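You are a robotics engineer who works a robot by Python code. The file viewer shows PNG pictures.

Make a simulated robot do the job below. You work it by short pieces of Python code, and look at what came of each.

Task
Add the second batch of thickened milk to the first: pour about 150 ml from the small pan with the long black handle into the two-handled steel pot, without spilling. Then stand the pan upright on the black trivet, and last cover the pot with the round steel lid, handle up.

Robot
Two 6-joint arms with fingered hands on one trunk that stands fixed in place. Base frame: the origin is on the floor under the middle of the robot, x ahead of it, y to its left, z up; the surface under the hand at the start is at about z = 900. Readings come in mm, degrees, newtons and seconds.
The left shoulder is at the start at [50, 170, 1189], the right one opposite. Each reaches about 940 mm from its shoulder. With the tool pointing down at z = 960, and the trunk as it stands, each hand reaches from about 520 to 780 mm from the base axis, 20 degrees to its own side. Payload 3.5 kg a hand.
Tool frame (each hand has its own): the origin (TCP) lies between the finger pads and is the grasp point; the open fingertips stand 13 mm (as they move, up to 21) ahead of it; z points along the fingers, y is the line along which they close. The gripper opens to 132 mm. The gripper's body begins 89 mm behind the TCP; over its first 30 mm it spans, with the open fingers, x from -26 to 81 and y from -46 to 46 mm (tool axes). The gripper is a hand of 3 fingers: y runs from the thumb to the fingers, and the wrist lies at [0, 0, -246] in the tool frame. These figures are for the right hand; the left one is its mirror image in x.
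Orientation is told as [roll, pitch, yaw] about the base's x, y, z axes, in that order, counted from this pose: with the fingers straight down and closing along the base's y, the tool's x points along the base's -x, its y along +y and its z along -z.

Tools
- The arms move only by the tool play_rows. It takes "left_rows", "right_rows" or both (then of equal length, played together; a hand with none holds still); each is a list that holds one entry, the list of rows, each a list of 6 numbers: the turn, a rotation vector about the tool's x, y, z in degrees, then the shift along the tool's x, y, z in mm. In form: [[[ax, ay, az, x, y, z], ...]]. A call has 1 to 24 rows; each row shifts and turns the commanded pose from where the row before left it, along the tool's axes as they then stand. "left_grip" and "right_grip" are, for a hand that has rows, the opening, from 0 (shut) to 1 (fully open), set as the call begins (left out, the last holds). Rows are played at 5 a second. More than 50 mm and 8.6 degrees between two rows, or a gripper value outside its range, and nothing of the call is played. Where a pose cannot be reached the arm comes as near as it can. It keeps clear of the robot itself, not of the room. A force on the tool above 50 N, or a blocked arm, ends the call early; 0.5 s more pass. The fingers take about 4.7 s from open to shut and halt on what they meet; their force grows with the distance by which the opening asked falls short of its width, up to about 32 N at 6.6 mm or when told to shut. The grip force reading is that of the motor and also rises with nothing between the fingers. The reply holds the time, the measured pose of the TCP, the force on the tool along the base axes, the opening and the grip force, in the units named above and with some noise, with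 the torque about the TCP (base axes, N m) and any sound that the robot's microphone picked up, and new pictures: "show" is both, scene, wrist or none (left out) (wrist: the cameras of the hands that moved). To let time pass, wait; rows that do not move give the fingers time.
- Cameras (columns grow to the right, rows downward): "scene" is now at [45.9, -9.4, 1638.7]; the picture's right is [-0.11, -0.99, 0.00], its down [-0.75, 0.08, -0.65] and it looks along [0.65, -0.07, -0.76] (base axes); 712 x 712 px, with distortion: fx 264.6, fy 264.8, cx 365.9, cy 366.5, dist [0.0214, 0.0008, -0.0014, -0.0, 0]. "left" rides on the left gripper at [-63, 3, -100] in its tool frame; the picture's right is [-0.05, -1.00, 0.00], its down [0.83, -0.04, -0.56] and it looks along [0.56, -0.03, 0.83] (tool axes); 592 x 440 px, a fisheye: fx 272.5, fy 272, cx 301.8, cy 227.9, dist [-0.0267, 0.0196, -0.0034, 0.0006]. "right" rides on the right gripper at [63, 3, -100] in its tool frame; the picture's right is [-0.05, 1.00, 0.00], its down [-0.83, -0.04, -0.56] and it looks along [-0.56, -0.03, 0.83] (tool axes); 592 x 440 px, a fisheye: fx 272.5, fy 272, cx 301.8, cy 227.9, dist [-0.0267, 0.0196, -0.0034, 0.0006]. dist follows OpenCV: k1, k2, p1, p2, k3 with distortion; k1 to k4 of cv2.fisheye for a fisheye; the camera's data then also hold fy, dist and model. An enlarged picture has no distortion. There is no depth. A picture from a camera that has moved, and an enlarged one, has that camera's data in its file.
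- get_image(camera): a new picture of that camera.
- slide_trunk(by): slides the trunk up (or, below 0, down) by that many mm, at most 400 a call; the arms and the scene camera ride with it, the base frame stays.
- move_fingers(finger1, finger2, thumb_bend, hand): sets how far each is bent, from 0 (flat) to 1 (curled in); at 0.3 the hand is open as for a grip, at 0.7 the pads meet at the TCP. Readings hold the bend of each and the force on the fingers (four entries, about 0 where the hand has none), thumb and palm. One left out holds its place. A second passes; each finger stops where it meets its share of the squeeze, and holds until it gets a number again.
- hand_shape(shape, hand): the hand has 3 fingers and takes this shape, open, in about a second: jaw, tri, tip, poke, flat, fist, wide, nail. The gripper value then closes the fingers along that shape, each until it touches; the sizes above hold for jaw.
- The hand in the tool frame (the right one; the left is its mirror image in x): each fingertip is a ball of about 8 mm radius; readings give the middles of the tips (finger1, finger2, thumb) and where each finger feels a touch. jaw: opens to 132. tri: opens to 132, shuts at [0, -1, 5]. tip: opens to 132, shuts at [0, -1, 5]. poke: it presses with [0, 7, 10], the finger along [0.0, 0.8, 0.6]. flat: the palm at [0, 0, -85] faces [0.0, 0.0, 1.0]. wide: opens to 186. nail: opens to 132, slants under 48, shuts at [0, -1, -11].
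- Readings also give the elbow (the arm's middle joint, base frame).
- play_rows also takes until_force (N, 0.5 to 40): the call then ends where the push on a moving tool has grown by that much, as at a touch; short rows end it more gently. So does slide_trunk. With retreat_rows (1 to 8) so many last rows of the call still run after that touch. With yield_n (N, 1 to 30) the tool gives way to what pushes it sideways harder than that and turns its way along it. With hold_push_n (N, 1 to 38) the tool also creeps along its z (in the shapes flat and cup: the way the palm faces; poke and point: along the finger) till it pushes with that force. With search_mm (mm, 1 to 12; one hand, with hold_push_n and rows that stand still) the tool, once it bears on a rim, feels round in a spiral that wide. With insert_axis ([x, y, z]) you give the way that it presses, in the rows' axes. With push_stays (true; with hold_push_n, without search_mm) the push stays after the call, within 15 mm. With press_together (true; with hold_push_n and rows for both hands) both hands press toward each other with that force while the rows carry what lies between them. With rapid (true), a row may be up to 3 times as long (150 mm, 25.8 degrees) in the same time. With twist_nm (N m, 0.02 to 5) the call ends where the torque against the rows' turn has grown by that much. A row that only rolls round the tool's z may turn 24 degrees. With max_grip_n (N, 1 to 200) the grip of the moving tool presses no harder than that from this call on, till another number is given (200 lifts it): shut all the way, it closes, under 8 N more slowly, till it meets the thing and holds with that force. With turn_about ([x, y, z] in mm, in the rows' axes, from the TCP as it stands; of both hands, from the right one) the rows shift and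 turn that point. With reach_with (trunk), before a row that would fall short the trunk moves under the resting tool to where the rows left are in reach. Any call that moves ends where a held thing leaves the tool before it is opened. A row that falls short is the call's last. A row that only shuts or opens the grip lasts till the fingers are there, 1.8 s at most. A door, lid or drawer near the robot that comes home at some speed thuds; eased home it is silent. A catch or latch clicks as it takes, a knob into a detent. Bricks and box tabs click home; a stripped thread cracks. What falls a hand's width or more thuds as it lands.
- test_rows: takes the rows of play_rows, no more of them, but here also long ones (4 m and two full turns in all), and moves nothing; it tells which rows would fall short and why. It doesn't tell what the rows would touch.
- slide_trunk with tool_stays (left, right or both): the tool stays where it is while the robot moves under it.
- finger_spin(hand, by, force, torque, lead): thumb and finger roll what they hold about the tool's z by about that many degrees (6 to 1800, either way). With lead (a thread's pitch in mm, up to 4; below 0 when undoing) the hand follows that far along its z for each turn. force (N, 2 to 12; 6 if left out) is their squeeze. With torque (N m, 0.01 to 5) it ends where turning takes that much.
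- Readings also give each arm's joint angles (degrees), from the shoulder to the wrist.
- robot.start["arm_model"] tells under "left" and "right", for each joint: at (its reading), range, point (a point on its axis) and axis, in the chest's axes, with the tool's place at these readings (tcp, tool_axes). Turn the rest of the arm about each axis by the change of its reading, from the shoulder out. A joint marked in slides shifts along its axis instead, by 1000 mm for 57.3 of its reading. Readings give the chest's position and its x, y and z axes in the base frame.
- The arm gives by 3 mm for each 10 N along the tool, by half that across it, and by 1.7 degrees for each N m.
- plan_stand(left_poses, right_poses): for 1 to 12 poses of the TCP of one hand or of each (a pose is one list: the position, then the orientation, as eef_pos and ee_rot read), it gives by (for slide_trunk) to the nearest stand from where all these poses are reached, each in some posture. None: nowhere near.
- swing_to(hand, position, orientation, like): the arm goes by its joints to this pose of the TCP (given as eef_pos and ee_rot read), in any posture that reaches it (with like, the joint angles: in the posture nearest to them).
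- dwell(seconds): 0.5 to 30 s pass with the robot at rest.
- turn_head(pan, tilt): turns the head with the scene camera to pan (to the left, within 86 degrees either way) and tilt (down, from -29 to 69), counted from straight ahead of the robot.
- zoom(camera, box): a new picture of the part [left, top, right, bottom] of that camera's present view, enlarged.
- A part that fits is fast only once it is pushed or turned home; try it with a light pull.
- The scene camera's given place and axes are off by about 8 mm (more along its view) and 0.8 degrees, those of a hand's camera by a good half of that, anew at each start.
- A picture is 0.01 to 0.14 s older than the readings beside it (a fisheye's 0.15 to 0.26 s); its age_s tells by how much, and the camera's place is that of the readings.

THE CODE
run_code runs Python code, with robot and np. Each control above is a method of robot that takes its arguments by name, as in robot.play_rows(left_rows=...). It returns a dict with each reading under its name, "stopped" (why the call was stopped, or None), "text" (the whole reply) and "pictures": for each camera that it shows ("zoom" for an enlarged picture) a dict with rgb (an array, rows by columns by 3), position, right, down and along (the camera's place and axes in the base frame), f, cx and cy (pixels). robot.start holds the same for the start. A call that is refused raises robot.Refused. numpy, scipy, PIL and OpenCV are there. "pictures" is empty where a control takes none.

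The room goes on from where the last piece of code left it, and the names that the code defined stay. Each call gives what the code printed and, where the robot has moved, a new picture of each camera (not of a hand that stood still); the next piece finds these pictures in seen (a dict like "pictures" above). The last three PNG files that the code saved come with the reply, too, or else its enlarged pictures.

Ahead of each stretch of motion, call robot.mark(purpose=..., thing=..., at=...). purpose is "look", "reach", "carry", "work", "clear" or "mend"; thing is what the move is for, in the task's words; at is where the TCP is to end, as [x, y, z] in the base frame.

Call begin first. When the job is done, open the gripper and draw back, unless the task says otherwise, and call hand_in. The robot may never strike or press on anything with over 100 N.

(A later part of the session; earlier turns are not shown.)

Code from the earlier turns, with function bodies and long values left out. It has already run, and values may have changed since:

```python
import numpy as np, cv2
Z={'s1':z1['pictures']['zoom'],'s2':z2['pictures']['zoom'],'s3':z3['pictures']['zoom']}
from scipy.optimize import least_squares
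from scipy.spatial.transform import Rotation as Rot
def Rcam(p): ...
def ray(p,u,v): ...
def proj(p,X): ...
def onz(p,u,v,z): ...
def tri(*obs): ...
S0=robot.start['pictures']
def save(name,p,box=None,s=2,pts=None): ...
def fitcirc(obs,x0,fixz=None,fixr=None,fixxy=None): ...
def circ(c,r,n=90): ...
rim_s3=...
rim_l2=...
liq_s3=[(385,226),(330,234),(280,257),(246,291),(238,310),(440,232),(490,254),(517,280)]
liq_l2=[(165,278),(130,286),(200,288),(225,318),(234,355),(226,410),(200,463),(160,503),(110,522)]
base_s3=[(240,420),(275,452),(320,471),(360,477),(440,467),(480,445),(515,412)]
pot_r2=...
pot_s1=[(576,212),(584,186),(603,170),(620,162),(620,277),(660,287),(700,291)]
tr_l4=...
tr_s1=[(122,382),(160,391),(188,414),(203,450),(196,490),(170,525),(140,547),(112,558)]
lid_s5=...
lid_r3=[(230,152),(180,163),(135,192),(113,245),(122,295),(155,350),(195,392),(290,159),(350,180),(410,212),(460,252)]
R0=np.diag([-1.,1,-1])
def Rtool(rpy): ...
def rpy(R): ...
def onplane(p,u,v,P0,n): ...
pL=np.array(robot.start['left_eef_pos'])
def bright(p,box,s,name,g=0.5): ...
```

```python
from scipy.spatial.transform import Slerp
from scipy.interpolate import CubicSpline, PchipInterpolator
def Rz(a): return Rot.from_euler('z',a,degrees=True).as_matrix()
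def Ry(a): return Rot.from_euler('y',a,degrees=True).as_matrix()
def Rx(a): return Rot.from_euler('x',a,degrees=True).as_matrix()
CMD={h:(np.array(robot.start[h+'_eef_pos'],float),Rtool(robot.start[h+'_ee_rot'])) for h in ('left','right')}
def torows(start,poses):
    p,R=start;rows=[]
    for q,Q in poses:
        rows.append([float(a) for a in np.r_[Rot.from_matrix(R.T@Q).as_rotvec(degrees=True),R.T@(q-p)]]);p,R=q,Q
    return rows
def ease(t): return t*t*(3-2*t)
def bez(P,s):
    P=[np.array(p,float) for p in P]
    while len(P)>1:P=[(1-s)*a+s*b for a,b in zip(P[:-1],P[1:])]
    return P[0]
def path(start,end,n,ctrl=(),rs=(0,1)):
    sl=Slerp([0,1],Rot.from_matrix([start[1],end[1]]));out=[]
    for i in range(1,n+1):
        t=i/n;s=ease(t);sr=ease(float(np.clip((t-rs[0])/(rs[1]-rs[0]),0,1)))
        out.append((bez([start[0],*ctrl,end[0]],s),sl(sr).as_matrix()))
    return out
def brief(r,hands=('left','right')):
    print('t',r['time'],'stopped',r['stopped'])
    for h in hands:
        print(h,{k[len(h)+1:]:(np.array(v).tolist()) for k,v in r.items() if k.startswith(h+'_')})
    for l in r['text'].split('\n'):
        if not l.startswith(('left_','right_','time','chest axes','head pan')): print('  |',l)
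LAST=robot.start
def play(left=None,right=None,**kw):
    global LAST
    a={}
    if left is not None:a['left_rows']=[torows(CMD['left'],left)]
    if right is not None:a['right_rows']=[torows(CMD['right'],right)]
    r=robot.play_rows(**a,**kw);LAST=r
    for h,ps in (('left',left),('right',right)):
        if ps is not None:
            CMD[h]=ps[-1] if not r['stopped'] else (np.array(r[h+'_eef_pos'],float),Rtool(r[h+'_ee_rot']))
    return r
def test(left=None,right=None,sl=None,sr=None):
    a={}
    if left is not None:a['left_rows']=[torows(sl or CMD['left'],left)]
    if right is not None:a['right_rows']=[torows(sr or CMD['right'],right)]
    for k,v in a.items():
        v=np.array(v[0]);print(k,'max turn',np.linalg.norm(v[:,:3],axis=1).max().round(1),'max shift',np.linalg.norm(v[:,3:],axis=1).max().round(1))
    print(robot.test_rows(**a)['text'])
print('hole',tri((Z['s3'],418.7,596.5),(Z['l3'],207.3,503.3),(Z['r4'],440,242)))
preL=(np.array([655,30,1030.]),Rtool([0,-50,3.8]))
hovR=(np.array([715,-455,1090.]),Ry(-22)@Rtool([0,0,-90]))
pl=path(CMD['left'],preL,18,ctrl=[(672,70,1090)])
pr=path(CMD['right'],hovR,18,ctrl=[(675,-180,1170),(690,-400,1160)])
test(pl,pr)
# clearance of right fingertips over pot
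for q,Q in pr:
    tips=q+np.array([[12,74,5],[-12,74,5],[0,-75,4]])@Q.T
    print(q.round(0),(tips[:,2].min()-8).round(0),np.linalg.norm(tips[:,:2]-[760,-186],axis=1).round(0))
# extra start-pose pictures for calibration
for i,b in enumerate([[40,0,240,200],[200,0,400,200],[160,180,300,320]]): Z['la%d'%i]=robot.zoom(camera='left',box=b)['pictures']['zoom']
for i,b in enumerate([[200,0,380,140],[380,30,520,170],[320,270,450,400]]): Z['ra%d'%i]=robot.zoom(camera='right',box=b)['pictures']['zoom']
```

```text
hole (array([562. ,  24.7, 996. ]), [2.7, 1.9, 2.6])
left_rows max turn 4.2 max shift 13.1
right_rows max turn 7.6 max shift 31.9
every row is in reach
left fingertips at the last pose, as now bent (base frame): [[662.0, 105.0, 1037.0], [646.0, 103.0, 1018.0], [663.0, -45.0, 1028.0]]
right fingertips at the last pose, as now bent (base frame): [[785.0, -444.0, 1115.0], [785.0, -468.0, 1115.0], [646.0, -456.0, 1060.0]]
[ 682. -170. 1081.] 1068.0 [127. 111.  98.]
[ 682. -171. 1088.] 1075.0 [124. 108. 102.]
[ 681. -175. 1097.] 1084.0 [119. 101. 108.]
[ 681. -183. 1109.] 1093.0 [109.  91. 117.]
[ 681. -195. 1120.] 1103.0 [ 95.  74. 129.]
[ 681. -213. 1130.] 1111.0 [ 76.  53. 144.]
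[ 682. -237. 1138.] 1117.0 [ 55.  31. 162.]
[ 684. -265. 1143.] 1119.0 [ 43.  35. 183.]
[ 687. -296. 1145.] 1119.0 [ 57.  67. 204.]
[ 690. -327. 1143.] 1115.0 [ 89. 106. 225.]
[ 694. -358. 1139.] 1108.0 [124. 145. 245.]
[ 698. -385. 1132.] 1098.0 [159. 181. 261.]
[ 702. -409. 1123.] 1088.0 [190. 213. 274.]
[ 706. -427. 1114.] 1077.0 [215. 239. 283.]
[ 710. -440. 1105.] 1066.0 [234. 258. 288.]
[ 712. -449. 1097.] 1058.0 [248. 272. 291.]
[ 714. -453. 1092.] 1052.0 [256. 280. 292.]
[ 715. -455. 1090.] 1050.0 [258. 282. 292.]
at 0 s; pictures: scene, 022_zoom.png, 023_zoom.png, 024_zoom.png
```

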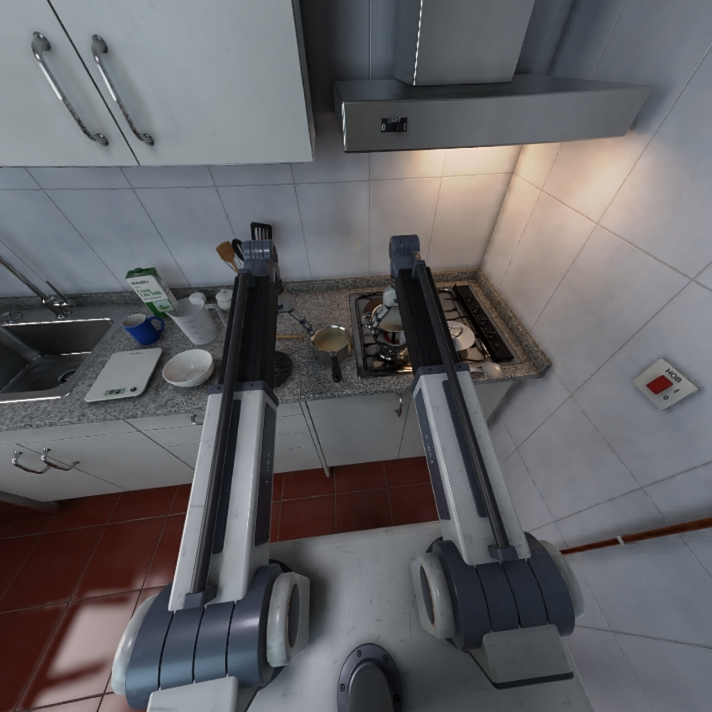

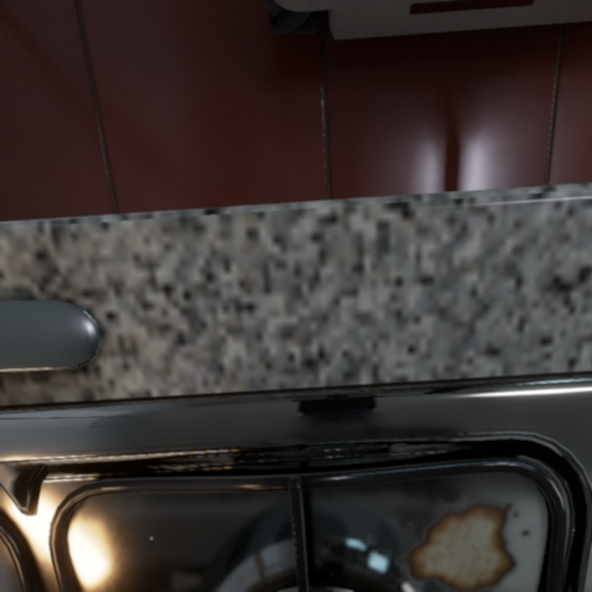

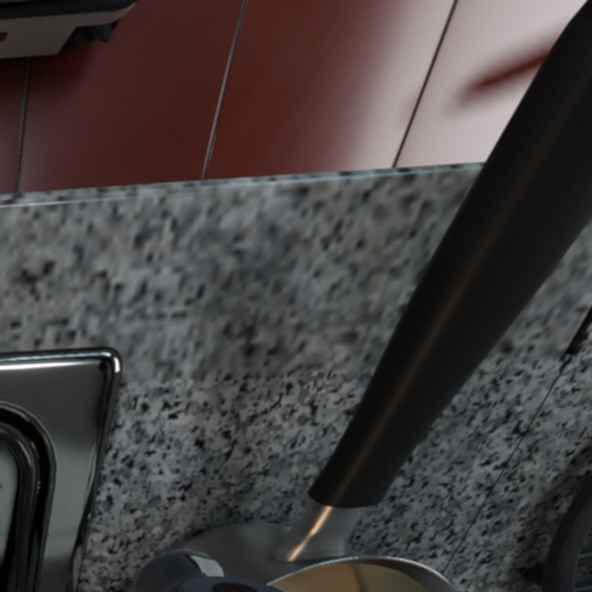

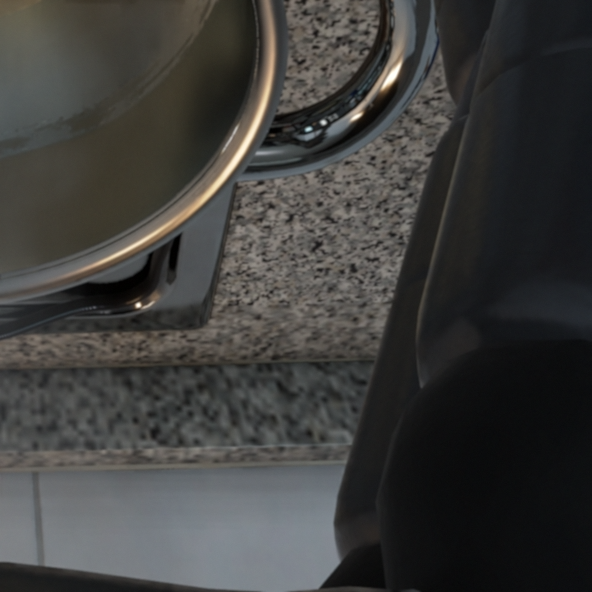

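```python
robot.mark(purpose='reach',thing='small pan with the long black handle',at=[655,30,1030])
r1=play(pl,pr,left_grip=0.45,right_grip=0.35,show='both');brief(r1)
```

```text
t 4.8 stopped None
left {'eef_pos': [654.6, 30.2, 1030.3], 'ee_rot': [0.5, -50.1, 3.3], 'contact_force': [0.4, 0.2, -0.3], 'wrist_torque': [-0.03, 0.0, -0.01], 'grip_width': 58.2, 'grip_force': 0.0, 'shape': 'jaw', 'bend': [0.52, 0.52, 0.52], 'finger forces': [0.1, 0.0, 0.1, 0.1, 0.0, 0.0], 'fingertips': [[-12.4, 37.3, 5.4], [11.7, 37.3, 4.3], [0.3, -39.4, 4.5]], 'joint angles': [-20.1, 90.1, 0.0, 1.3, -25.7, -45.5, 124.2], 'elbow': [374.2, 51.1, 1192.0]}
right {'eef_pos': [713.8, -455.2, 1091.5], 'ee_rot': [22.1, 0.2, -89.8], 'contact_force': [-0.6, -0.1, -0.2], 'wrist_torque': [0.04, 0.01, 0.01], 'grip_width': 46.6, 'grip_force': 0.1, 'shape': 'jaw', 'bend': [0.56, 0.56, 0.56], 'finger forces': [0.1, 0.1, 0.0, 0.1, 0.0, 0.1], 'fingertips': [[11.9, 31.2, 5.5], [-12.0, 30.9, 4.8], [-0.3, -32.3, 3.7]], 'joint angles': [26.7, 101.7, 0.0, 13.3, 10.0, -81.9, -26.5], 'elbow': [534.2, -411.5, 1302.1]}
  | left joints allow a turn about the tool's z of: [290.0, -40.0]
  | right joints allow a turn about the tool's z of: [190.0, -140.0]
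  | trunk travel left (down, up): [-674.0, 36.0]
  | chest position: [0.6, -1.1, 1188.8]
at 5 s; pictures: scene, right, left
```

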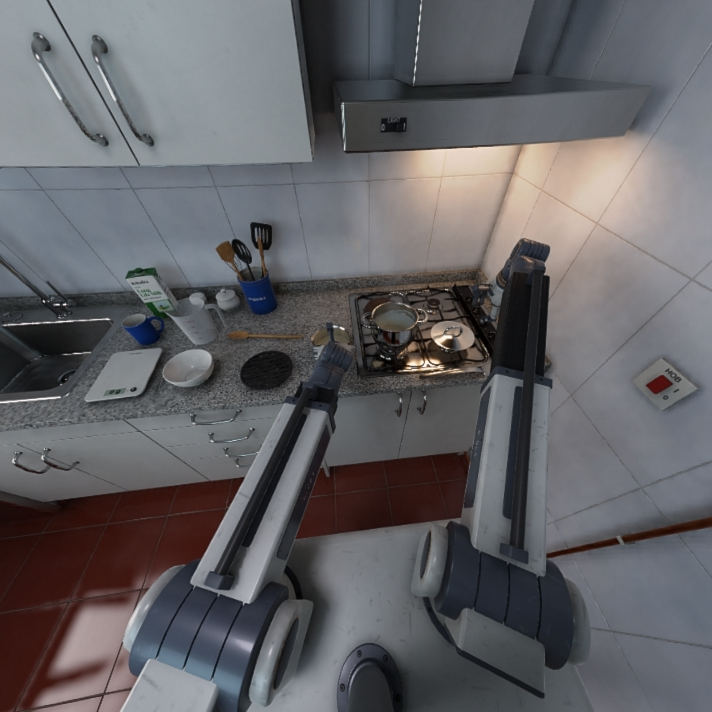

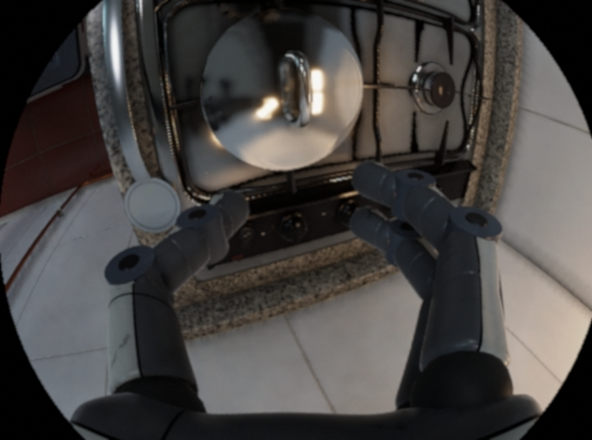

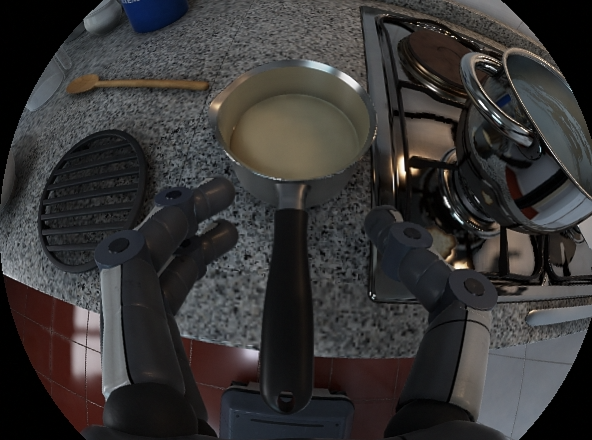

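```python
S1={k:seen[k] for k in seen}
def zoom(cam,box,name):
    r=robot.zoom(camera=cam,box=box);Z[name]=r['pictures']['zoom'];return r
zoom('scene',[225,325,305,405],'t1');zoom('scene',[420,305,485,370],'t3')
zoom('left',[195,40,390,235],'m1');zoom('left',[190,190,400,425],'m2');zoom('left',[30,100,200,290],'m3');zoom('left',[440,30,592,240],'m4')
zoom('right',[190,0,375,185],'q1')
rr=zoom('scene',[360,290,430,360],'t2')
print(rr.keys())
print(S1['scene']['position'],S1['left']['position'],S1['right']['position'])
save('a.png',Z['t2'],None,1.5);save('b.png',Z['m1'],None,1.5);bright(Z['m2'],None,1.5,'c.png')
```

```text
dict_keys(['stopped', 'text', '10.19 times; it has an f, cx and cy of its own', 'pictures'])
[  45.4  -10.3 1638.7] [ 616.9   29.3 1142.9] [ 679.4 -394.6 1185.8]
at 5 s; pictures: a.png, b.png, c.png
```

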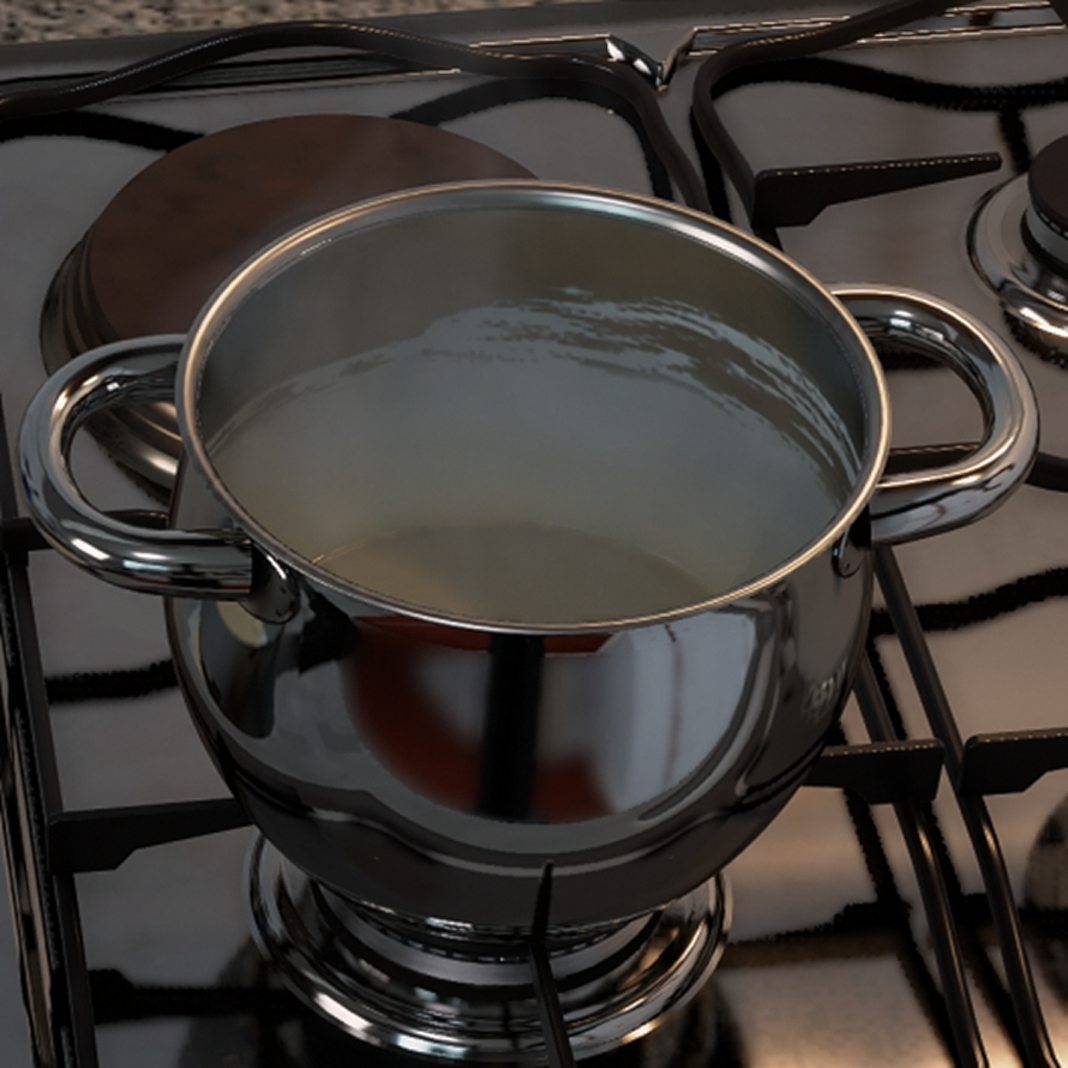

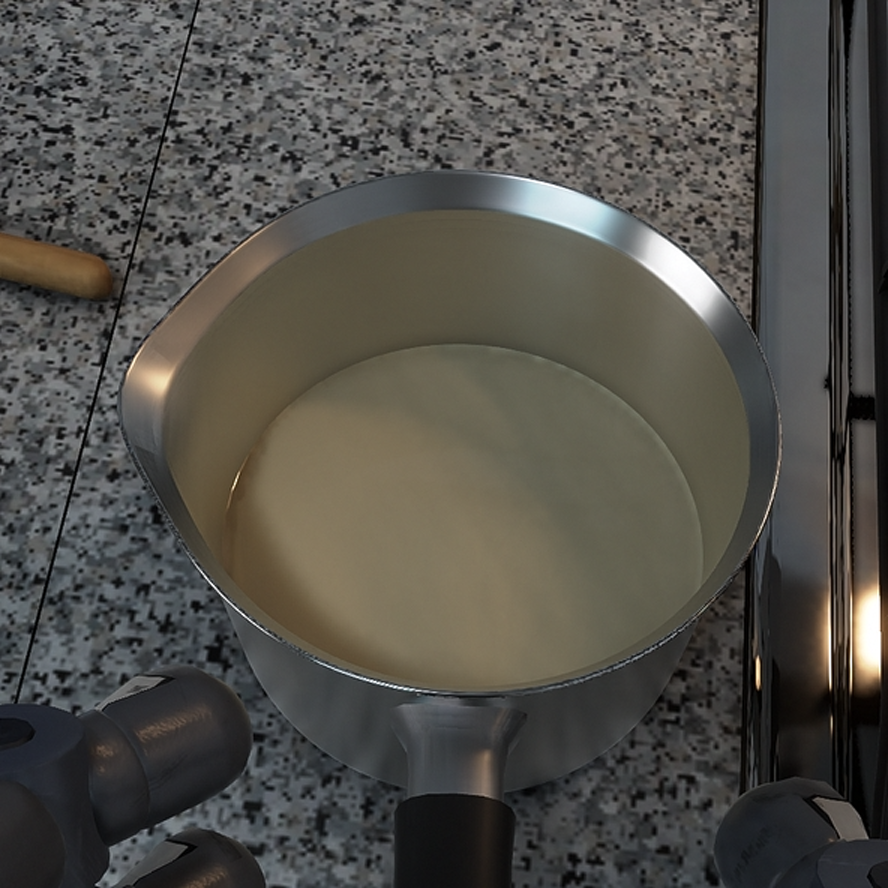

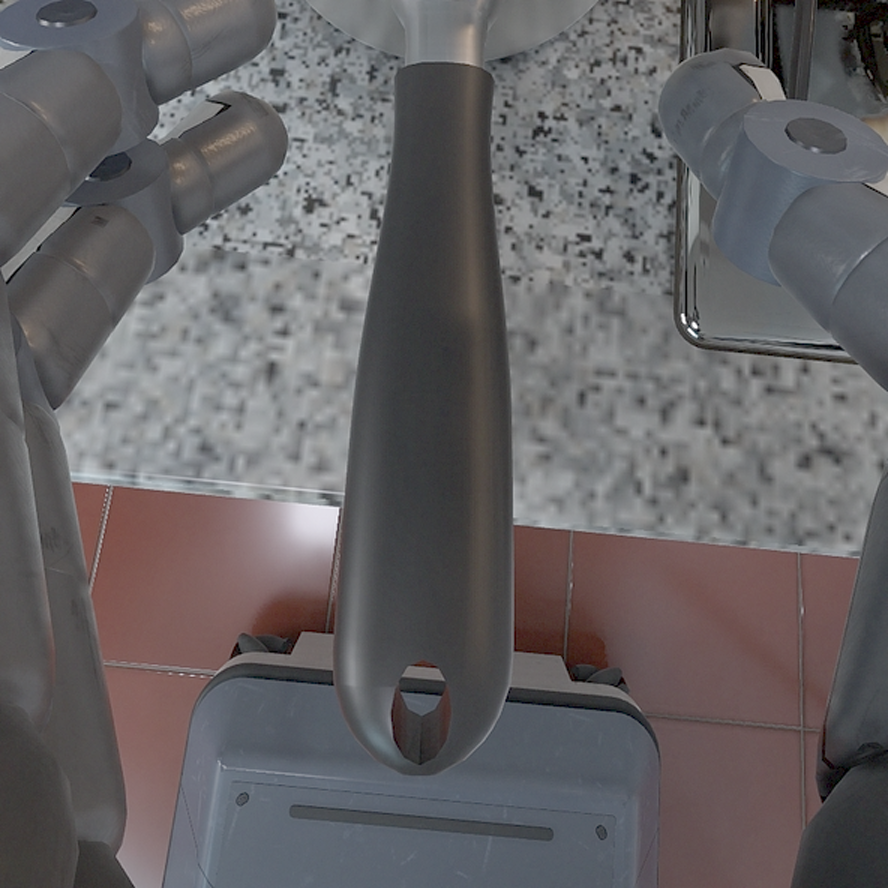

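```python
gx=np.arange(570,1130,1.0);gy=np.arange(-620,480,1.0)
GX,GY=np.meshgrid(gx,gy,indexing='ij')
def ortho(p,z=895):
    X=np.c_[GX.ravel(),GY.ravel(),np.full(GX.size,z)]
    c=(X-p['position'])@Rcam(p).T
    uv=proj(p,X).reshape(*GX.shape,2).astype(np.float32)
    g=cv2.cvtColor(p['rgb'],cv2.COLOR_RGB2GRAY).astype(np.float32)
    H,W=g.shape
    ok=(uv[...,0]>1)&(uv[...,0]<W-2)&(uv[...,1]>1)&(uv[...,1]<H-2)&(c[:,2].reshape(GX.shape)>10)
    o=cv2.remap(g,uv[...,0],uv[...,1],cv2.INTER_LINEAR)
    o=np.log(o+10);o=cv2.GaussianBlur(o,(0,0),1.0)-cv2.GaussianBlur(o,(0,0),5)
    return o,ok
views={'s1':('scene',0,Z['s1']),'s2':('scene',0,Z['s2']),'t1':('scene',1,Z['t1']),'L0':('left',0,S0['left']),'l1':('left',0,Z['l1']),'L1':('left',1,S1['left']),'m1':('left',1,Z['m1']),'m3':('left',1,Z['m3']),'ra0':('right',0,Z['ra0']),'ra1':('right',0,Z['ra1']),'ra2':('right',0,Z['ra2']),'r4':('right',0,Z['r4']),'R0':('right',0,S0['right']),'R1':('right',1,S1['right'])}
O={k:ortho(v[2]) for k,v in views.items()}
# counter mask (exclude hob, trivet, spoon)
cm=np.ones(GX.shape,bool)
cm&=~((GY<-30)&(GX>585+0.0*GY));cm&=np.hypot(GX-696,GY-283)>110;cm&=~((abs(GX-875)<35)&(GY>140))
cm&=GX>585+0.06*(GY-156)
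def match(a,b,h=16,w=16,thr=0.6):
    (A,ma),(B,mb)=O[a],O[b];out=[]
    for i in range(h+w,len(gx)-h-w,20):
        for j in range(h+w,len(gy)-h-w,20):
            if not(cm[i-h:i+h+1,j-h:j+h+1].all() and ma[i-h:i+h+1,j-h:j+h+1].all() and mb[i-h-4:i+h+5,j-h-4:j+h+5].all()):continue
            T=A[i-h:i+h+1,j-h:j+h+1]
            if T.std()<0.03: continue
            C=cv2.matchTemplate(B[i-h-w:i+h+w+1,j-h-w:j+h+w+1],T,cv2.TM_CCOEFF_NORMED)
            k,l=np.unravel_index(C.argmax(),C.shape)
            if C[k,l]<thr or k in(0,2*w) or l in (0,2*w):continue
            C2=C.copy();C2[max(0,k-3):k+4,max(0,l-3):l+4]=-1
            if C2.max()>C[k,l]-0.2: continue
            dk=0.5*(C[k-1,l]-C[k+1,l])/(C[k-1,l]-2*C[k,l]+C[k+1,l]);dl=0.5*(C[k,l-1]-C[k,l+1])/(C[k,l-1]-2*C[k,l]+C[k,l+1])
            out.append((gx[i],gy[j],k-w+dk,l-w+dl))
    return np.array(out)
import itertools
M={}
for a,b in itertools.combinations(views,2):
    if views[a][:2]==views[b][:2]:continue
    m=match(a,b)
    if len(m)>=2:
        M[a,b]=m;print(a,b,len(m),np.median(m,0).round(1),m[:,2:].std(0).round(1))
```

```text
s1 t1 8 [ 8.12e+02  1.82e+02 -3.00e-01 -5.00e-01] [0. 0.]
s1 L0 49 [682.  112.    0.8   5. ] [0.7 0.4]
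s1 l1 59 [7.02e+02 1.32e+02 6.00e-01 4.80e+00] [1.  0.3]
s1 L1 125 [982.   92.    5.    8.4] [2.3 1.2]
s1 m1 44 [942.   92.    3.5   7.5] [1.2 0.6]
s1 m3 11 [942.  232.    7.3  10.3] [1.5 0.7]
s1 ra1 21 [682.   12.    4.    6.5] [0.6 0.4]
s1 ra2 15 [1042.    12.    11.9    9.3] [1.2 0.3]
s1 r4 23 [662.   52.    4.2   6.1] [0.6 0.5]
s1 R0 25 [662.   12.    4.4   5.8] [2.2 1. ]
s2 L1 6 [672.   -8.    1.2   6.9] [0.1 0.2]
s2 ra1 6 [652.   -8.    3.7   6.3] [0.1 0.3]
s2 r4 6 [652.   -8.    3.5   6.1] [0.1 0.2]
s2 R0 6 [652.   -8.    3.2   5.8] [0.1 0.2]
t1 L0 11 [782.  392.    6.    9.4] [1.7 1.5]
t1 l1 8 [812.  182.    3.    5.3] [0.8 0.3]
t1 L1 13 [822.  232.    6.2  11.1] [1.7 2.2]
t1 m3 14 [822.  342.    7.2  13.8] [1.7 2.2]
t1 R0 3 [822.  232.    7.2   8.5] [1.  1.5]
L0 L1 48 [742.  392.    1.7   5.9] [0.5 1.8]
L0 m1 8 [752.  132.    1.4   3. ] [0.1 0.5]
L0 m3 27 [762.  412.    1.1   5.9] [0.5 0.6]
L0 ra1 18 [662.   52.    4.2   1.4] [0.3 0.5]
L0 r4 20 [652.  92.   4.   1.] [0.2 0.8]
L0 R0 20 [6.52e+02 9.20e+01 3.80e+00 6.00e-01] [0.3 0.9]
l1 L1 25 [742.  132.    2.1   3.9] [0.2 0.9]
l1 m1 8 [752.  132.    1.6   3.2] [0.1 0.5]
l1 m3 4 [822.  202.    1.8   4.3] [0.  0.2]
l1 ra1 18 [662.   52.    4.4   1.7] [0.3 0.5]
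l1 r4 19 [662.   52.    4.2   1.4] [0.3 0.6]
l1 R0 19 [642.   52.    4.    0.9] [0.3 0.8]
L1 ra1 11 [ 6.62e+02 -8.00e+00  2.40e+00 -6.00e-01] [0.2 0.2]
L1 ra2 15 [1042.    12.     7.9    1.4] [1.1 0.2]
L1 r4 10 [662.   -8.    2.3  -0.8] [0.2 0.2]
L1 R0 28 [ 9.42e+02  1.20e+01  2.20e+00 -9.00e-01] [2.4 1.1]
at 5 s; pictures: none, as the robot has not moved
```

```python
zoom('right',[190,120,430,280],'q2');zoom('left',[170,140,420,290],'m5')
def tipsW(r,h): return np.array(r[h+'_eef_pos'])+np.array(r[h+'_fingertips'])@Rtool(r[h+'_ee_rot']).T
def ballpts(p,c,r=8):
    d=c-p['position'];d/=np.linalg.norm(d);a=np.cross(d,[0.3,0.5,0.8]);a/=np.linalg.norm(a);b=np.cross(d,a)
    t=np.linspace(0,6.283,30);return np.r_[[c],c+r*(np.outer(np.cos(t),a)+np.outer(np.sin(t),b))]
def br(p,g=0.6):
    q=dict(p);q['rgb']=(255*(p['rgb'].astype(float)/255)**g).astype(np.uint8);return q
save('a.png',br(Z['q2']),None,2,[ballpts(Z['q2'],c) for c in tipsW(r1,'right')])
save('b.png',br(Z['m5']),None,2,[ballpts(Z['m5'],c) for c in tipsW(r1,'left')])
save('c.png',Z['m4'],None,1.5)
```

```text
at 5 s; pictures: a.png, b.png, c.png
```

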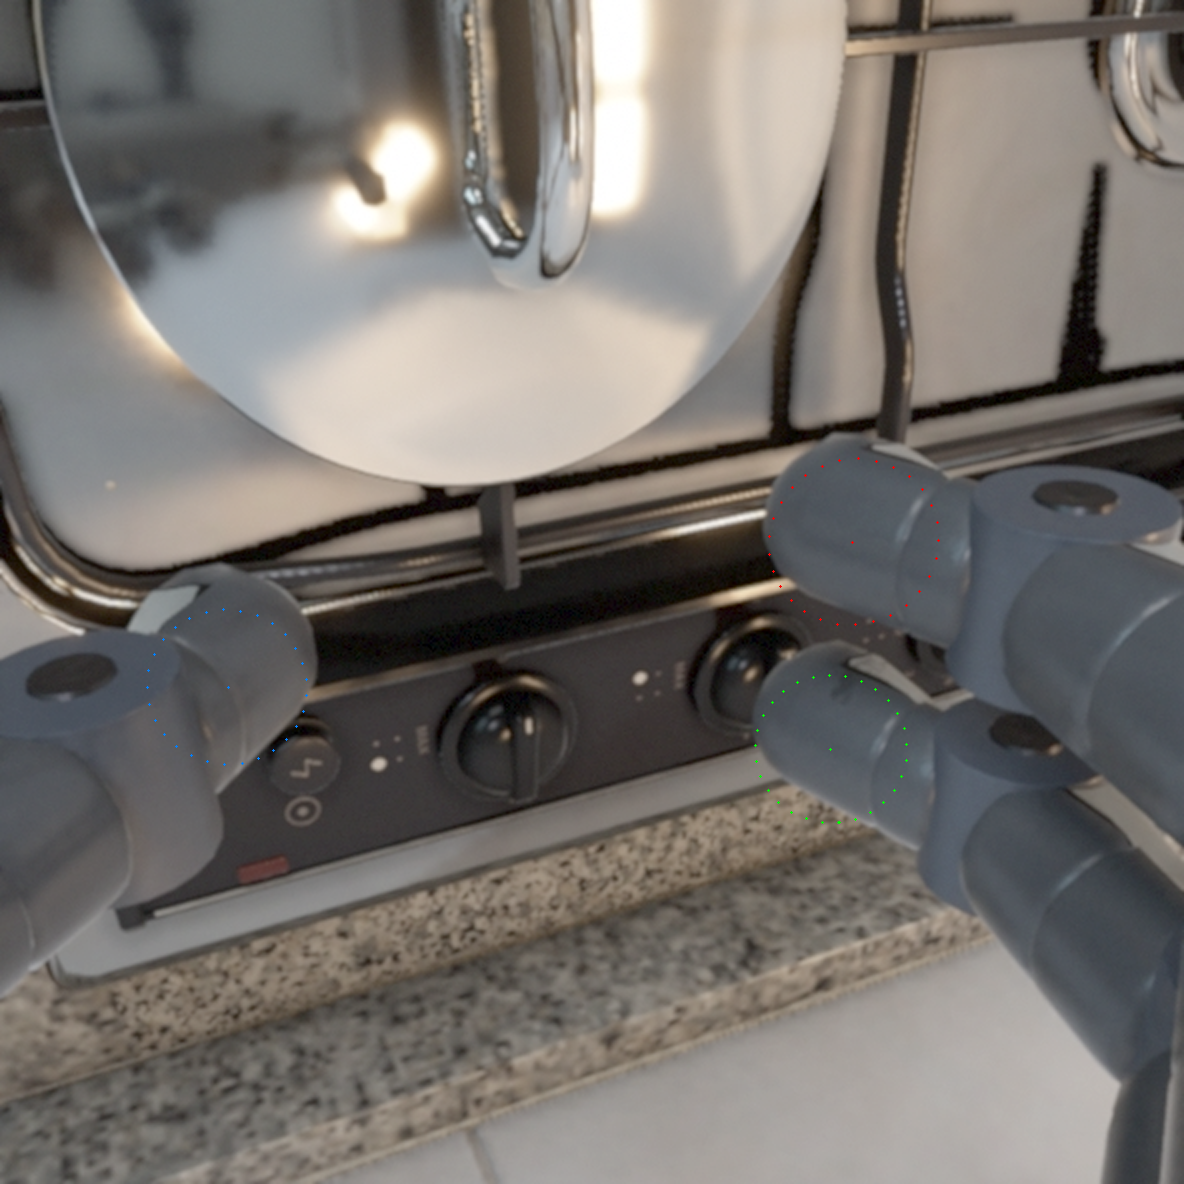

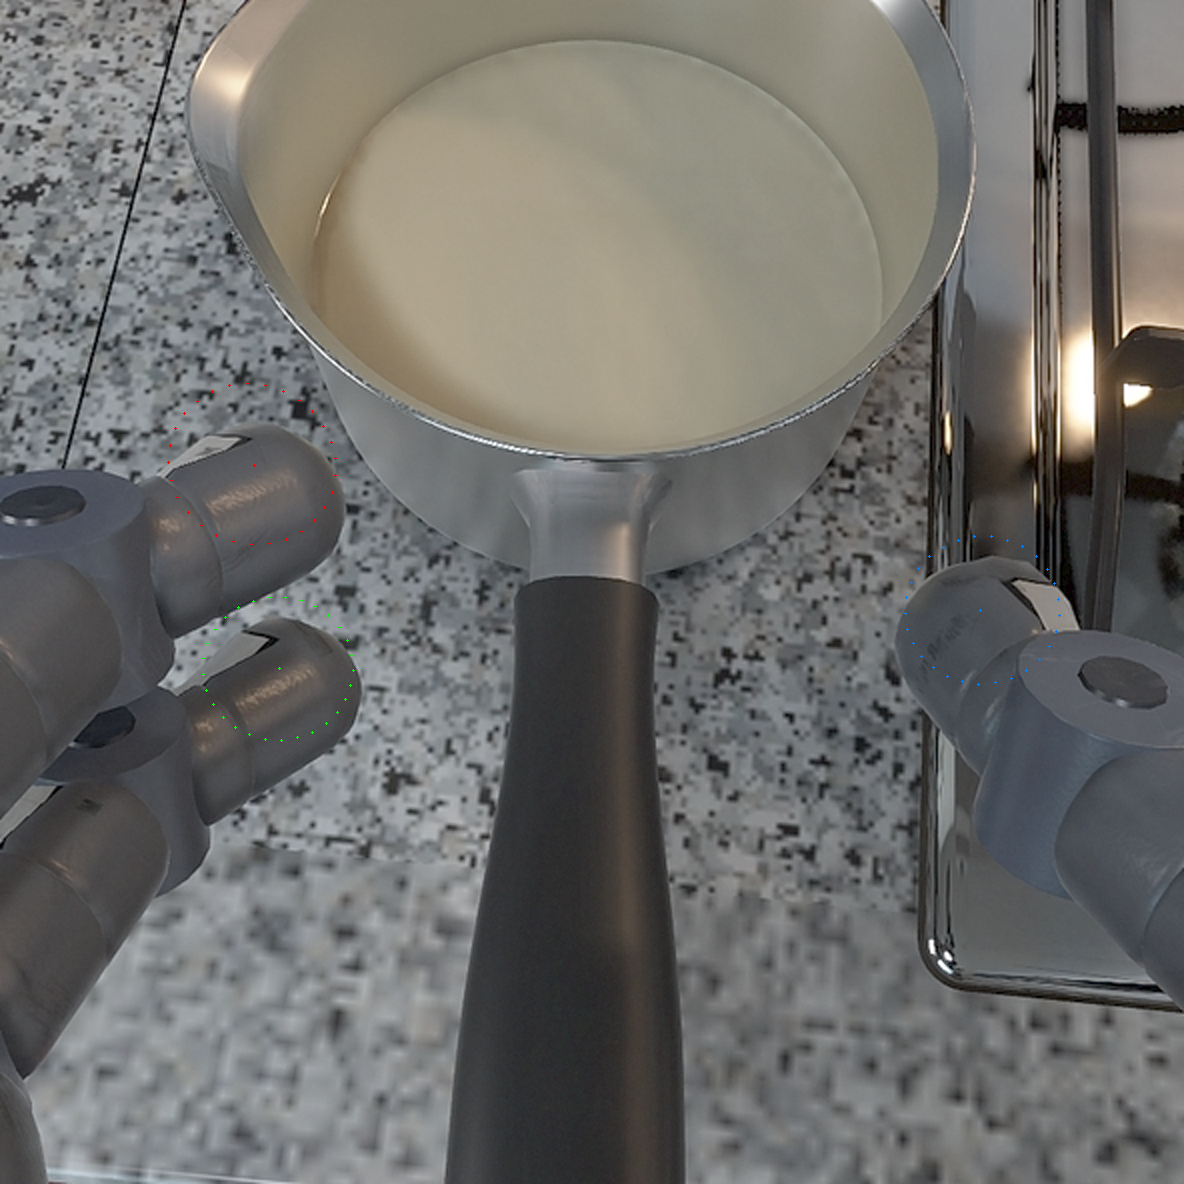

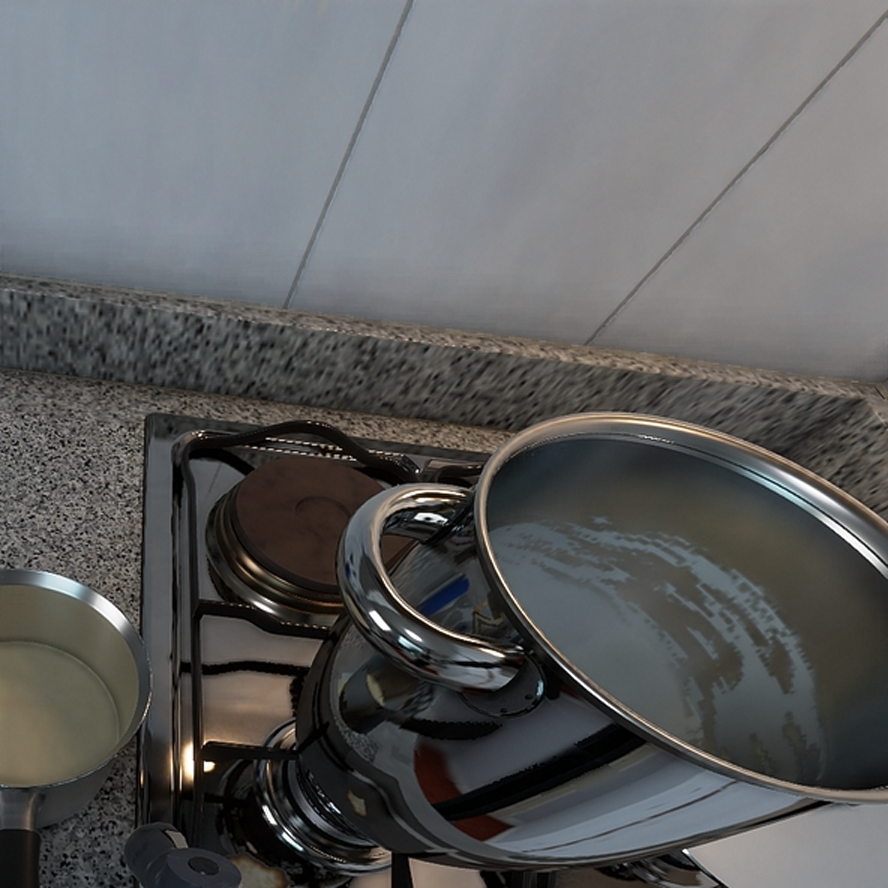

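```python
def sc(pts,s,off=(0,0)): return [((u+.5)/s-.5+off[0],(v+.5)/s-.5+off[1]) for u,v in pts]
def corr(p,e):
    q=dict(p);C=Rcam(p).T
    q['position']=np.array(p['position'])+C@e[:3]
    C2=C@Rot.from_rotvec(e[3:],degrees=True).as_matrix()
    q['right'],q['down'],q['along']=C2.T
    return q
def crays(p,pts):
    C=Rcam(p);return np.array([C@ray(p,u,v)[1] for u,v in pts])
base={('scene',0):S0['scene'],('scene',1):S1['scene'],('left',0):S0['left'],('left',1):S1['left'],('right',0):S0['right'],('right',1):S1['right']}
keys=list(base);cams=['scene','left','right']
for k in ['t1','t2','m1','m5','q2']: print(k,Z[k]['position'])
MM=[]
for (a,b),m in M.items():
    m=m[np.linalg.norm(m[:,2:]-np.median(m[:,2:],0),axis=1)<9]
    Xa=np.c_[m[:,:2],np.full(len(m),895)];Xb=Xa+np.c_[m[:,2:],np.zeros(len(m))]
    pa,pb=views[a][2],views[b][2]
    MM.append((views[a][:2],(Xa-pa['position'])@Rcam(pa).T,views[b][:2],(Xb-pb['position'])@Rcam(pb).T))
pot_t2=sc([(530,180),(400,190),(300,227),(220,290),(180,360),(176,400),(400,615),(550,635),(700,612),(800,565),(870,493),(892,420),(875,350),(820,280),(740,228),(640,192)],1.5)
pot_m4=sc([(610,412),(540,423),(495,457),(474,500),(478,560),(510,625),(570,690),(650,745),(750,785),(850,803),(700,425),(800,464),(880,513)],1.5)
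pot_ra2=[(289,40),(280,100),(240,178),(180,240),(100,281),(20,302)]
rim_m1=sc([(460,170),(380,177),(300,207),(550,183),(640,219),(710,279),(760,352),(782,440),(770,520),(735,582),(680,635),(600,676),(520,693),(440,696),(360,680),(290,650)],1.5)
lid_q2=sc([(35,60),(60,180),(110,280),(200,382),(320,458),(450,485),(580,460),(700,383),(790,270),(835,150),(847,30)],2)
CIRC={'pot':([760,-186,1057,77],2.2,[(('scene',1),Z['t2'],pot_t2),(('left',1),Z['m4'],pot_m4),(('right',0),Z['r2'],pot_r2),(('right',0),Z['ra2'],pot_ra2)]),
 'pan':([771,38,965,69],0.6,[(('scene',0),Z['s3'],rim_s3),(('left',0),Z['l2'],rim_l2),(('left',1),Z['m1'],rim_m1)]),
 'lid':([768,-424,935,83],0.5,[(('scene',0),Z['s5'],lid_s5),(('right',0),Z['r3'],lid_r3),(('right',1),Z['q2'],lid_q2)])}
CR={n:[(k,crays(p,pts)) for k,p,pts in c[2]] for n,c in CIRC.items()}
PTS=[[(('scene',0),Z['s3'],(418.7,596.5)),(('left',0),Z['l3'],(207.3,503.3)),(('right',0),Z['r4'],(440,242)),(('left',1),Z['m2'],(281,475))],
     [(('scene',0),Z['s5'],(571,623.5)),(('right',0),Z['r3'],(119,117)),(('right',1),Z['q2'],(54.7,242))],
     [(('scene',0),Z['s5'],(661.5,285)),(('right',1),Z['q2'],(320,339))]]
PR=[[(k,crays(p,[uv])[0]) for k,p,uv in P] for P in PTS]
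def tw(h,t): return np.array(r1[h+'_eef_pos'])+np.array(t)@Rtool(r1[h+'_ee_rot']).T
TIP=[(('left',1),crays(Z['m5'],sc([(263,505),(291,687),(973,636)],2)),tw('left',[[-12,37.3,4.9],[12,37.3,4.9],[0,-39,4.2]])),
     (('right',1),crays(Z['q2'],sc([(848,519),(829,714),(236,648)],2)),tw('right',[[12,31,4.9],[-12,31,4.9],[0,-32.4,4.2]]))]
def raycirc(o,D,c,r):
    X=o+D*((c[2]-o[2])/D[:,2])[:,None];v=X[:,:2]-c[:2];rr=np.linalg.norm(v,axis=1)
    n=np.c_[v/rr[:,None],np.zeros(len(v))];t=np.c_[-n[:,1],n[:,0],n[:,2]]
    m=np.cross(t,D);m/=np.linalg.norm(m,axis=1)[:,None]
    return (rr-r)*np.abs((m*n).sum(1))
def BA(x,ret=False):
    E={c:x[6*i:6*i+6] for i,c in enumerate(cams)};N={k:x[18+6*i:24+6*i] for i,k in enumerate(keys)}
    z=x[54];res={}
    V={}
    for k in keys:
        q=corr(base[k],E[k[0]]+N[k]);V[k]=(q['position'],Rcam(q))
    res['prior']=np.r_[E['scene']/[5,5,8,.5,.5,.5],E['left']/[3,3,4,.3,.3,.3],E['right']/[3,3,4,.3,.3,.3],np.concatenate([N[k]/[.4,.4,.4,.08,.08,.08] for k in keys])]
    def hit(k,d):
        o,C=V[k];D=d@C;return (o+D*((z-o[2])/D[:,2])[:,None])[:,:2]
    res['tex']=np.concatenate([((hit(a,da)-hit(b,db))/0.8).ravel() for a,da,b,db in MM])
    for i,n in enumerate(CIRC):
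        c=x[55+4*i:59+4*i]
        res[n]=np.concatenate([(raycirc(V[k][0],d@V[k][1],c[:3],c[3])-CIRC[n][1])/0.7 for k,d in CR[n]])
    out=[];XS=[]
    for P in PR:
        A=np.zeros((3,3));b=np.zeros(3);rs=[]
        for k,d in P:
            D=d@V[k][1];Mx=np.eye(3)-np.outer(D,D);A+=Mx;b+=Mx@V[k][0];rs.append((V[k][0],Mx))
        X=np.linalg.solve(A,b);XS.append(X);out+=[Mx@(X-o)/0.6 for o,Mx in rs]
    res['pts']=np.concatenate(out);out=[]
    for k,d,T in TIP:
        q=corr(base[k],E[k[0]]);out.append(np.cross(T-q['position'],d@Rcam(q)).ravel()/0.7)
    res['tip']=np.concatenate(out)
    if ret:return res,E,N,XS
    return np.concatenate(list(res.values()))
x0=np.r_[np.zeros(54),895,np.concatenate([c[0] for c in CIRC.values()])]
sol=least_squares(BA,x0,loss='soft_l1');res,E,N,XS=BA(sol.x,True)
np.set_printoptions(suppress=True,precision=2,linewidth=150)
print({k:round(float(np.sqrt(np.mean(v**2))),2) for k,v in res.items()});print(E);print(N);print('z',sol.x[54]);print(sol.x[55:].reshape(-1,4));print(XS)
print('sd',np.sqrt(np.diag(np.linalg.inv(sol.jac.T@sol.jac)))[[*range(18),*range(54,67)]])
```

```text
t1 [  45.4  -10.3 1638.7]
t2 [  45.4  -10.3 1638.7]
m1 [ 616.9   29.3 1142.9]
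m5 [ 616.9   29.3 1142.9]
q2 [ 679.4 -394.6 1185.8]
{'prior': 0.7, 'tex': 0.43, 'pot': 0.67, 'pan': 0.65, 'lid': 0.84, 'pts': 0.49, 'tip': 0.8}
{'scene': array([-0.35, -3.16, 10.2 ,  0.08, -0.42,  0.27]), 'left': array([-1.1 , -2.96, -0.88, -0.13,  0.47, -0.1 ]), 'right': array([ 0.31,  4.32,  0.91,  0.63,  0.08, -0.04])}
{('scene', 0): array([ 0.08,  0.04, -0.14, -0.  ,  0.  , -0.  ]), ('scene', 1): array([-0.08, -0.06,  0.16,  0.01, -0.01,  0.01]), ('left', 0): array([-0.05,  0.64, -0.12, -0.  ,  0.01, -0.  ]), ('left', 1): array([ 0.4 , -0.36,  0.33, -0.01,  0.04, -0.01]), ('right', 0): array([ 0.75, -0.11, -0.12,  0.09,  0.08,  0.02]), ('right', 1): array([-0.08,  0.05,  0.22, -0.03, -0.03, -0.02])}
z 899.6699607171915
[[ 765.03 -184.37 1055.06   77.35]
 [ 772.93   41.78  969.72   67.96]
 [ 766.27 -414.89  940.31   81.24]]
[array([565.3 ,  26.93, 999.2 ]), array([ 678.75, -496.21,  895.61]), array([ 814.19, -578.07,  909.84])]
sd [1.44 1.02 1.78 0.07 0.09 0.09 0.57 0.44 0.88 0.07 0.08 0.1  0.53 0.5  1.01 0.13 0.13 0.1  1.14 0.76 0.67 1.04 0.29 0.63 0.65 1.12 0.23 0.96 0.99
 1.33 0.41]
at 5 s; pictures: none, as the robot has not moved
```

```python
def C(name,k): return corr(Z[name],E[k[0]]+N[k])
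s3=C('s3',('scene',0));l2=C('l2',('left',0));l3=C('l3',('left',0));r4=C('r4',('right',0));m1=C('m1',('left',1));m2=C('m2',('left',1));m5=C('m5',('left',1));ra1=C('ra1',('right',0))
PC=np.array([772.9,41.8,900.])
liq_m1=sc([(455,344),(390,353),(330,376),(280,412),(245,462),(228,515),(520,352),(590,380),(650,425),(690,485),(703,545)],1.5)
print('liq',fitcirc([(s3,liq_s3),(l2,liq_l2),(m1,liq_m1)],[770,40,930,60]),fitcirc([(m1,liq_m1)],[770,40,930,60],fixxy=PC[:2]),fitcirc([(l2,liq_l2)],[770,40,930,60],fixxy=PC[:2]))
band_m1=sc([(460,209),(380,219),(310,244),(540,219),(620,252),(690,305),(735,375),(750,450),(740,515)],1.5)
band_l2=[(225,236),(180,246),(265,248),(292,278),(302,320),(295,375),(265,440)]
band_s3=[(390,154),(330,161),(280,181),(450,165),(495,191),(520,228)]
print('band',fitcirc([(s3,band_s3),(l2,band_l2),(m1,band_m1)],[770,40,960,60]))
base_m1=sc([(270,700),(310,745),(360,773),(400,786),(520,790),(580,768),(635,722)],1.5)
print('base',fitcirc([(s3,base_s3),(m1,base_m1)],[770,40,900,60],fixxy=PC[:2]))
for uv in sc([(300,207),(240,247),(190,291),(150,336),(127,372),(118,402),(121,430),(140,475),(175,535),(220,595),(260,630)],1.5):
    X=onz(m1,*uv,969.7)-PC;print('rim',round(np.degrees(np.arctan2(X[1],X[0])),1),round(np.hypot(*X[:2]),1))
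print('spout tip',tri((m1,78.5,270),(s3,183,270),(l2,32,425)))
for uv in sc([(310,244),(250,283),(200,334),(175,370),(164,410),(168,460),(190,520)],1.5):
    X=onz(m1,*uv,962)-PC;print('band',round(np.degrees(np.arctan2(X[1],X[0])),1),round(np.hypot(*X[:2]),1))
# handle
sil=[(s3,sc([(251,215),(266,300),(265,400),(262,500),(272,600),(286,700),(439,215),(452,300),(484,400),(512,500),(532,600),(547,700)],3,(280,360))),
 (l3,sc([(172,156),(168,220),(157,300),(136,390),(116,470),(102,550),(93,630),(85,710),(324,156),(306,220),(295,300),(287,390)],2,(120,120))),
 (r4,sc([(307,815),(340,757),(375,685),(410,615),(450,547),(490,477),(525,418),(367,822),(400,770),(450,710),(500,642),(550,577),(600,505),(650,432)],1.5)),
 (m2,sc([(396,75),(393,150),(381,240),(364,330),(352,420),(343,510),(337,600),(335,660),(494,80),(491,150),(498,240),(508,330),(512,420),(514,510),(514,600),(513,660)],1.5))]
knots=np.array([90,110,130,150,175,205.])
def hres(q,ret=False):
    yaw,off=q[:2];zf=np.poly1d(q[2:5]);A=CubicSpline(knots,q[5:11]);k=q[11]
    Rm=Rz(yaw);out=[]
    for p,pts in sil:
        for uv in pts:
            o,d=ray(p,*uv);o=Rm.T@(o-PC);d=Rm.T@d
            best=None
            ts=np.linspace((1010-900-o[2])/d[2],(935-900-o[2])/d[2],800);X=o+ts[:,None]*d
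            s=-X[:,0];a=A(np.clip(s,88,210));b=a*k
            f=(np.sqrt(((X[:,1]-off)/a)**2+((X[:,2]-zf((s-150)/100))*0.955/b)**2)-1)*a
            out.append(f.min())
    return np.array(out)
hs=least_squares(hres,[4,0,0,30,75,11,10,12,13,14,14,0.7],diff_step=1e-3);print(hs.x,np.sqrt(np.mean(hs.fun**2)))
zf=np.poly1d(hs.x[2:5])
for s,a in zip(knots,hs.x[5:11]):print(s,'z',zf((s-150)/100).round(1),'halfw',a.round(1),'halft',(a*hs.x[11]).round(1))
print('tail',onz(m2,*sc([(420,775)],1.5)[0],995),'junction top',tri((m2,*sc([(445,62)],1.5)[0]),(s3,*sc([(345,151)],3,(280,360))[0])))
```

```text
liq (array([772.2,  41.7, 924.5]), np.float64(63.5), 0.62) (array([772.9,  41.8, 923.2]), np.float64(63.8), 0.31) (array([772.9,  41.8, 925.6]), np.float64(63.2), 0.74)
band (array([772.8,  41.4, 965.4]), np.float64(63.2), 0.34)
base (array([772.9,  41.8, 902.1]), np.float64(65.2), 0.91)
rim 41.1 68.9
rim 56.3 68.6
rim 70.0 70.1
rim 81.8 73.0
rim 89.9 75.3
rim 95.9 76.0
rim 101.4 75.0
rim 110.7 72.0
rim 124.2 69.4
rim 138.4 69.1
rim 148.0 69.1
spout tip (array([764. , 116.9, 972.2]), [1.5, 1.7, 0.7])
band 41.2 66.3
band 57.1 66.5
band 73.0 67.7
band 82.6 69.1
band 91.8 69.0
band 103.1 67.3
band 117.2 65.2
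[ 4.17  0.27  0.4  28.27 73.76 12.31 11.77 13.06 14.85 15.58 14.97  0.77] 0.3480807693856175
90.0 z 56.9 halfw 12.3 halft 9.5
110.0 z 62.5 halfw 11.8 halft 9.1
130.0 z 68.1 halfw 13.1 halft 10.1
150.0 z 73.8 halfw 14.8 halft 11.5
175.0 z 80.9 halfw 15.6 halft 12.1
205.0 z 89.4 halfw 15.0 halft 11.6
tail [554.93  25.97 995.  ] junction top (array([685.6,  35.2, 965. ]), [0.4, 0.4])
at 5 s; pictures: none, as the robot has not moved
```

```python
Rg=Rtool([0,-50.5,4.2])
sg=103
tipc=PC+Rz(4.17)@[-sg,0.27,zf((sg-150)/100)]
pg=tipc-Rg@[0,1.4,4.7]
print(pg)
robot.mark(purpose='reach',thing='long black handle of the small pan',at=pg.round(0).tolist())
pl=path(CMD['left'],(pg,Rg),8)
r2=play(pl,left_grip=0.32,show='wrist');brief(r2,['left'])
zoom('left',[170,150,420,440],'g1')
save('a.png',br(Z['g1']),None,1.5)
```

```text
[666.64  32.92 963.56]
t 6.7 stopped None
left {'eef_pos': [666.3, 32.2, 964.6], 'ee_rot': [-0.3, -50.4, 4.5], 'contact_force': [-0.7, -0.9, 0.6], 'wrist_torque': [-0.05, 0.02, -0.03], 'grip_width': 41.8, 'grip_force': 0.0, 'shape': 'jaw', 'bend': [0.58, 0.58, 0.57], 'finger forces': [0.0, 0.1, 0.0, 0.1, 0.0, 0.0], 'fingertips': [[-11.7, 27.2, 4.0], [12.1, 28.0, 5.0], [-0.1, -29.8, 5.4]], 'joint angles': [-19.4, 81.6, 0.0, 2.1, -30.1, -37.5, 130.4], 'elbow': [383.6, 51.1, 1138.0]}
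  | left joints allow a turn about the tool's z of: [300.0, -40.0]
  | trunk travel left (down, up): [-674.0, 36.0]
  | chest position: [0.7, -1.2, 1188.8]
at 7 s; pictures: scene, left, a.png
```

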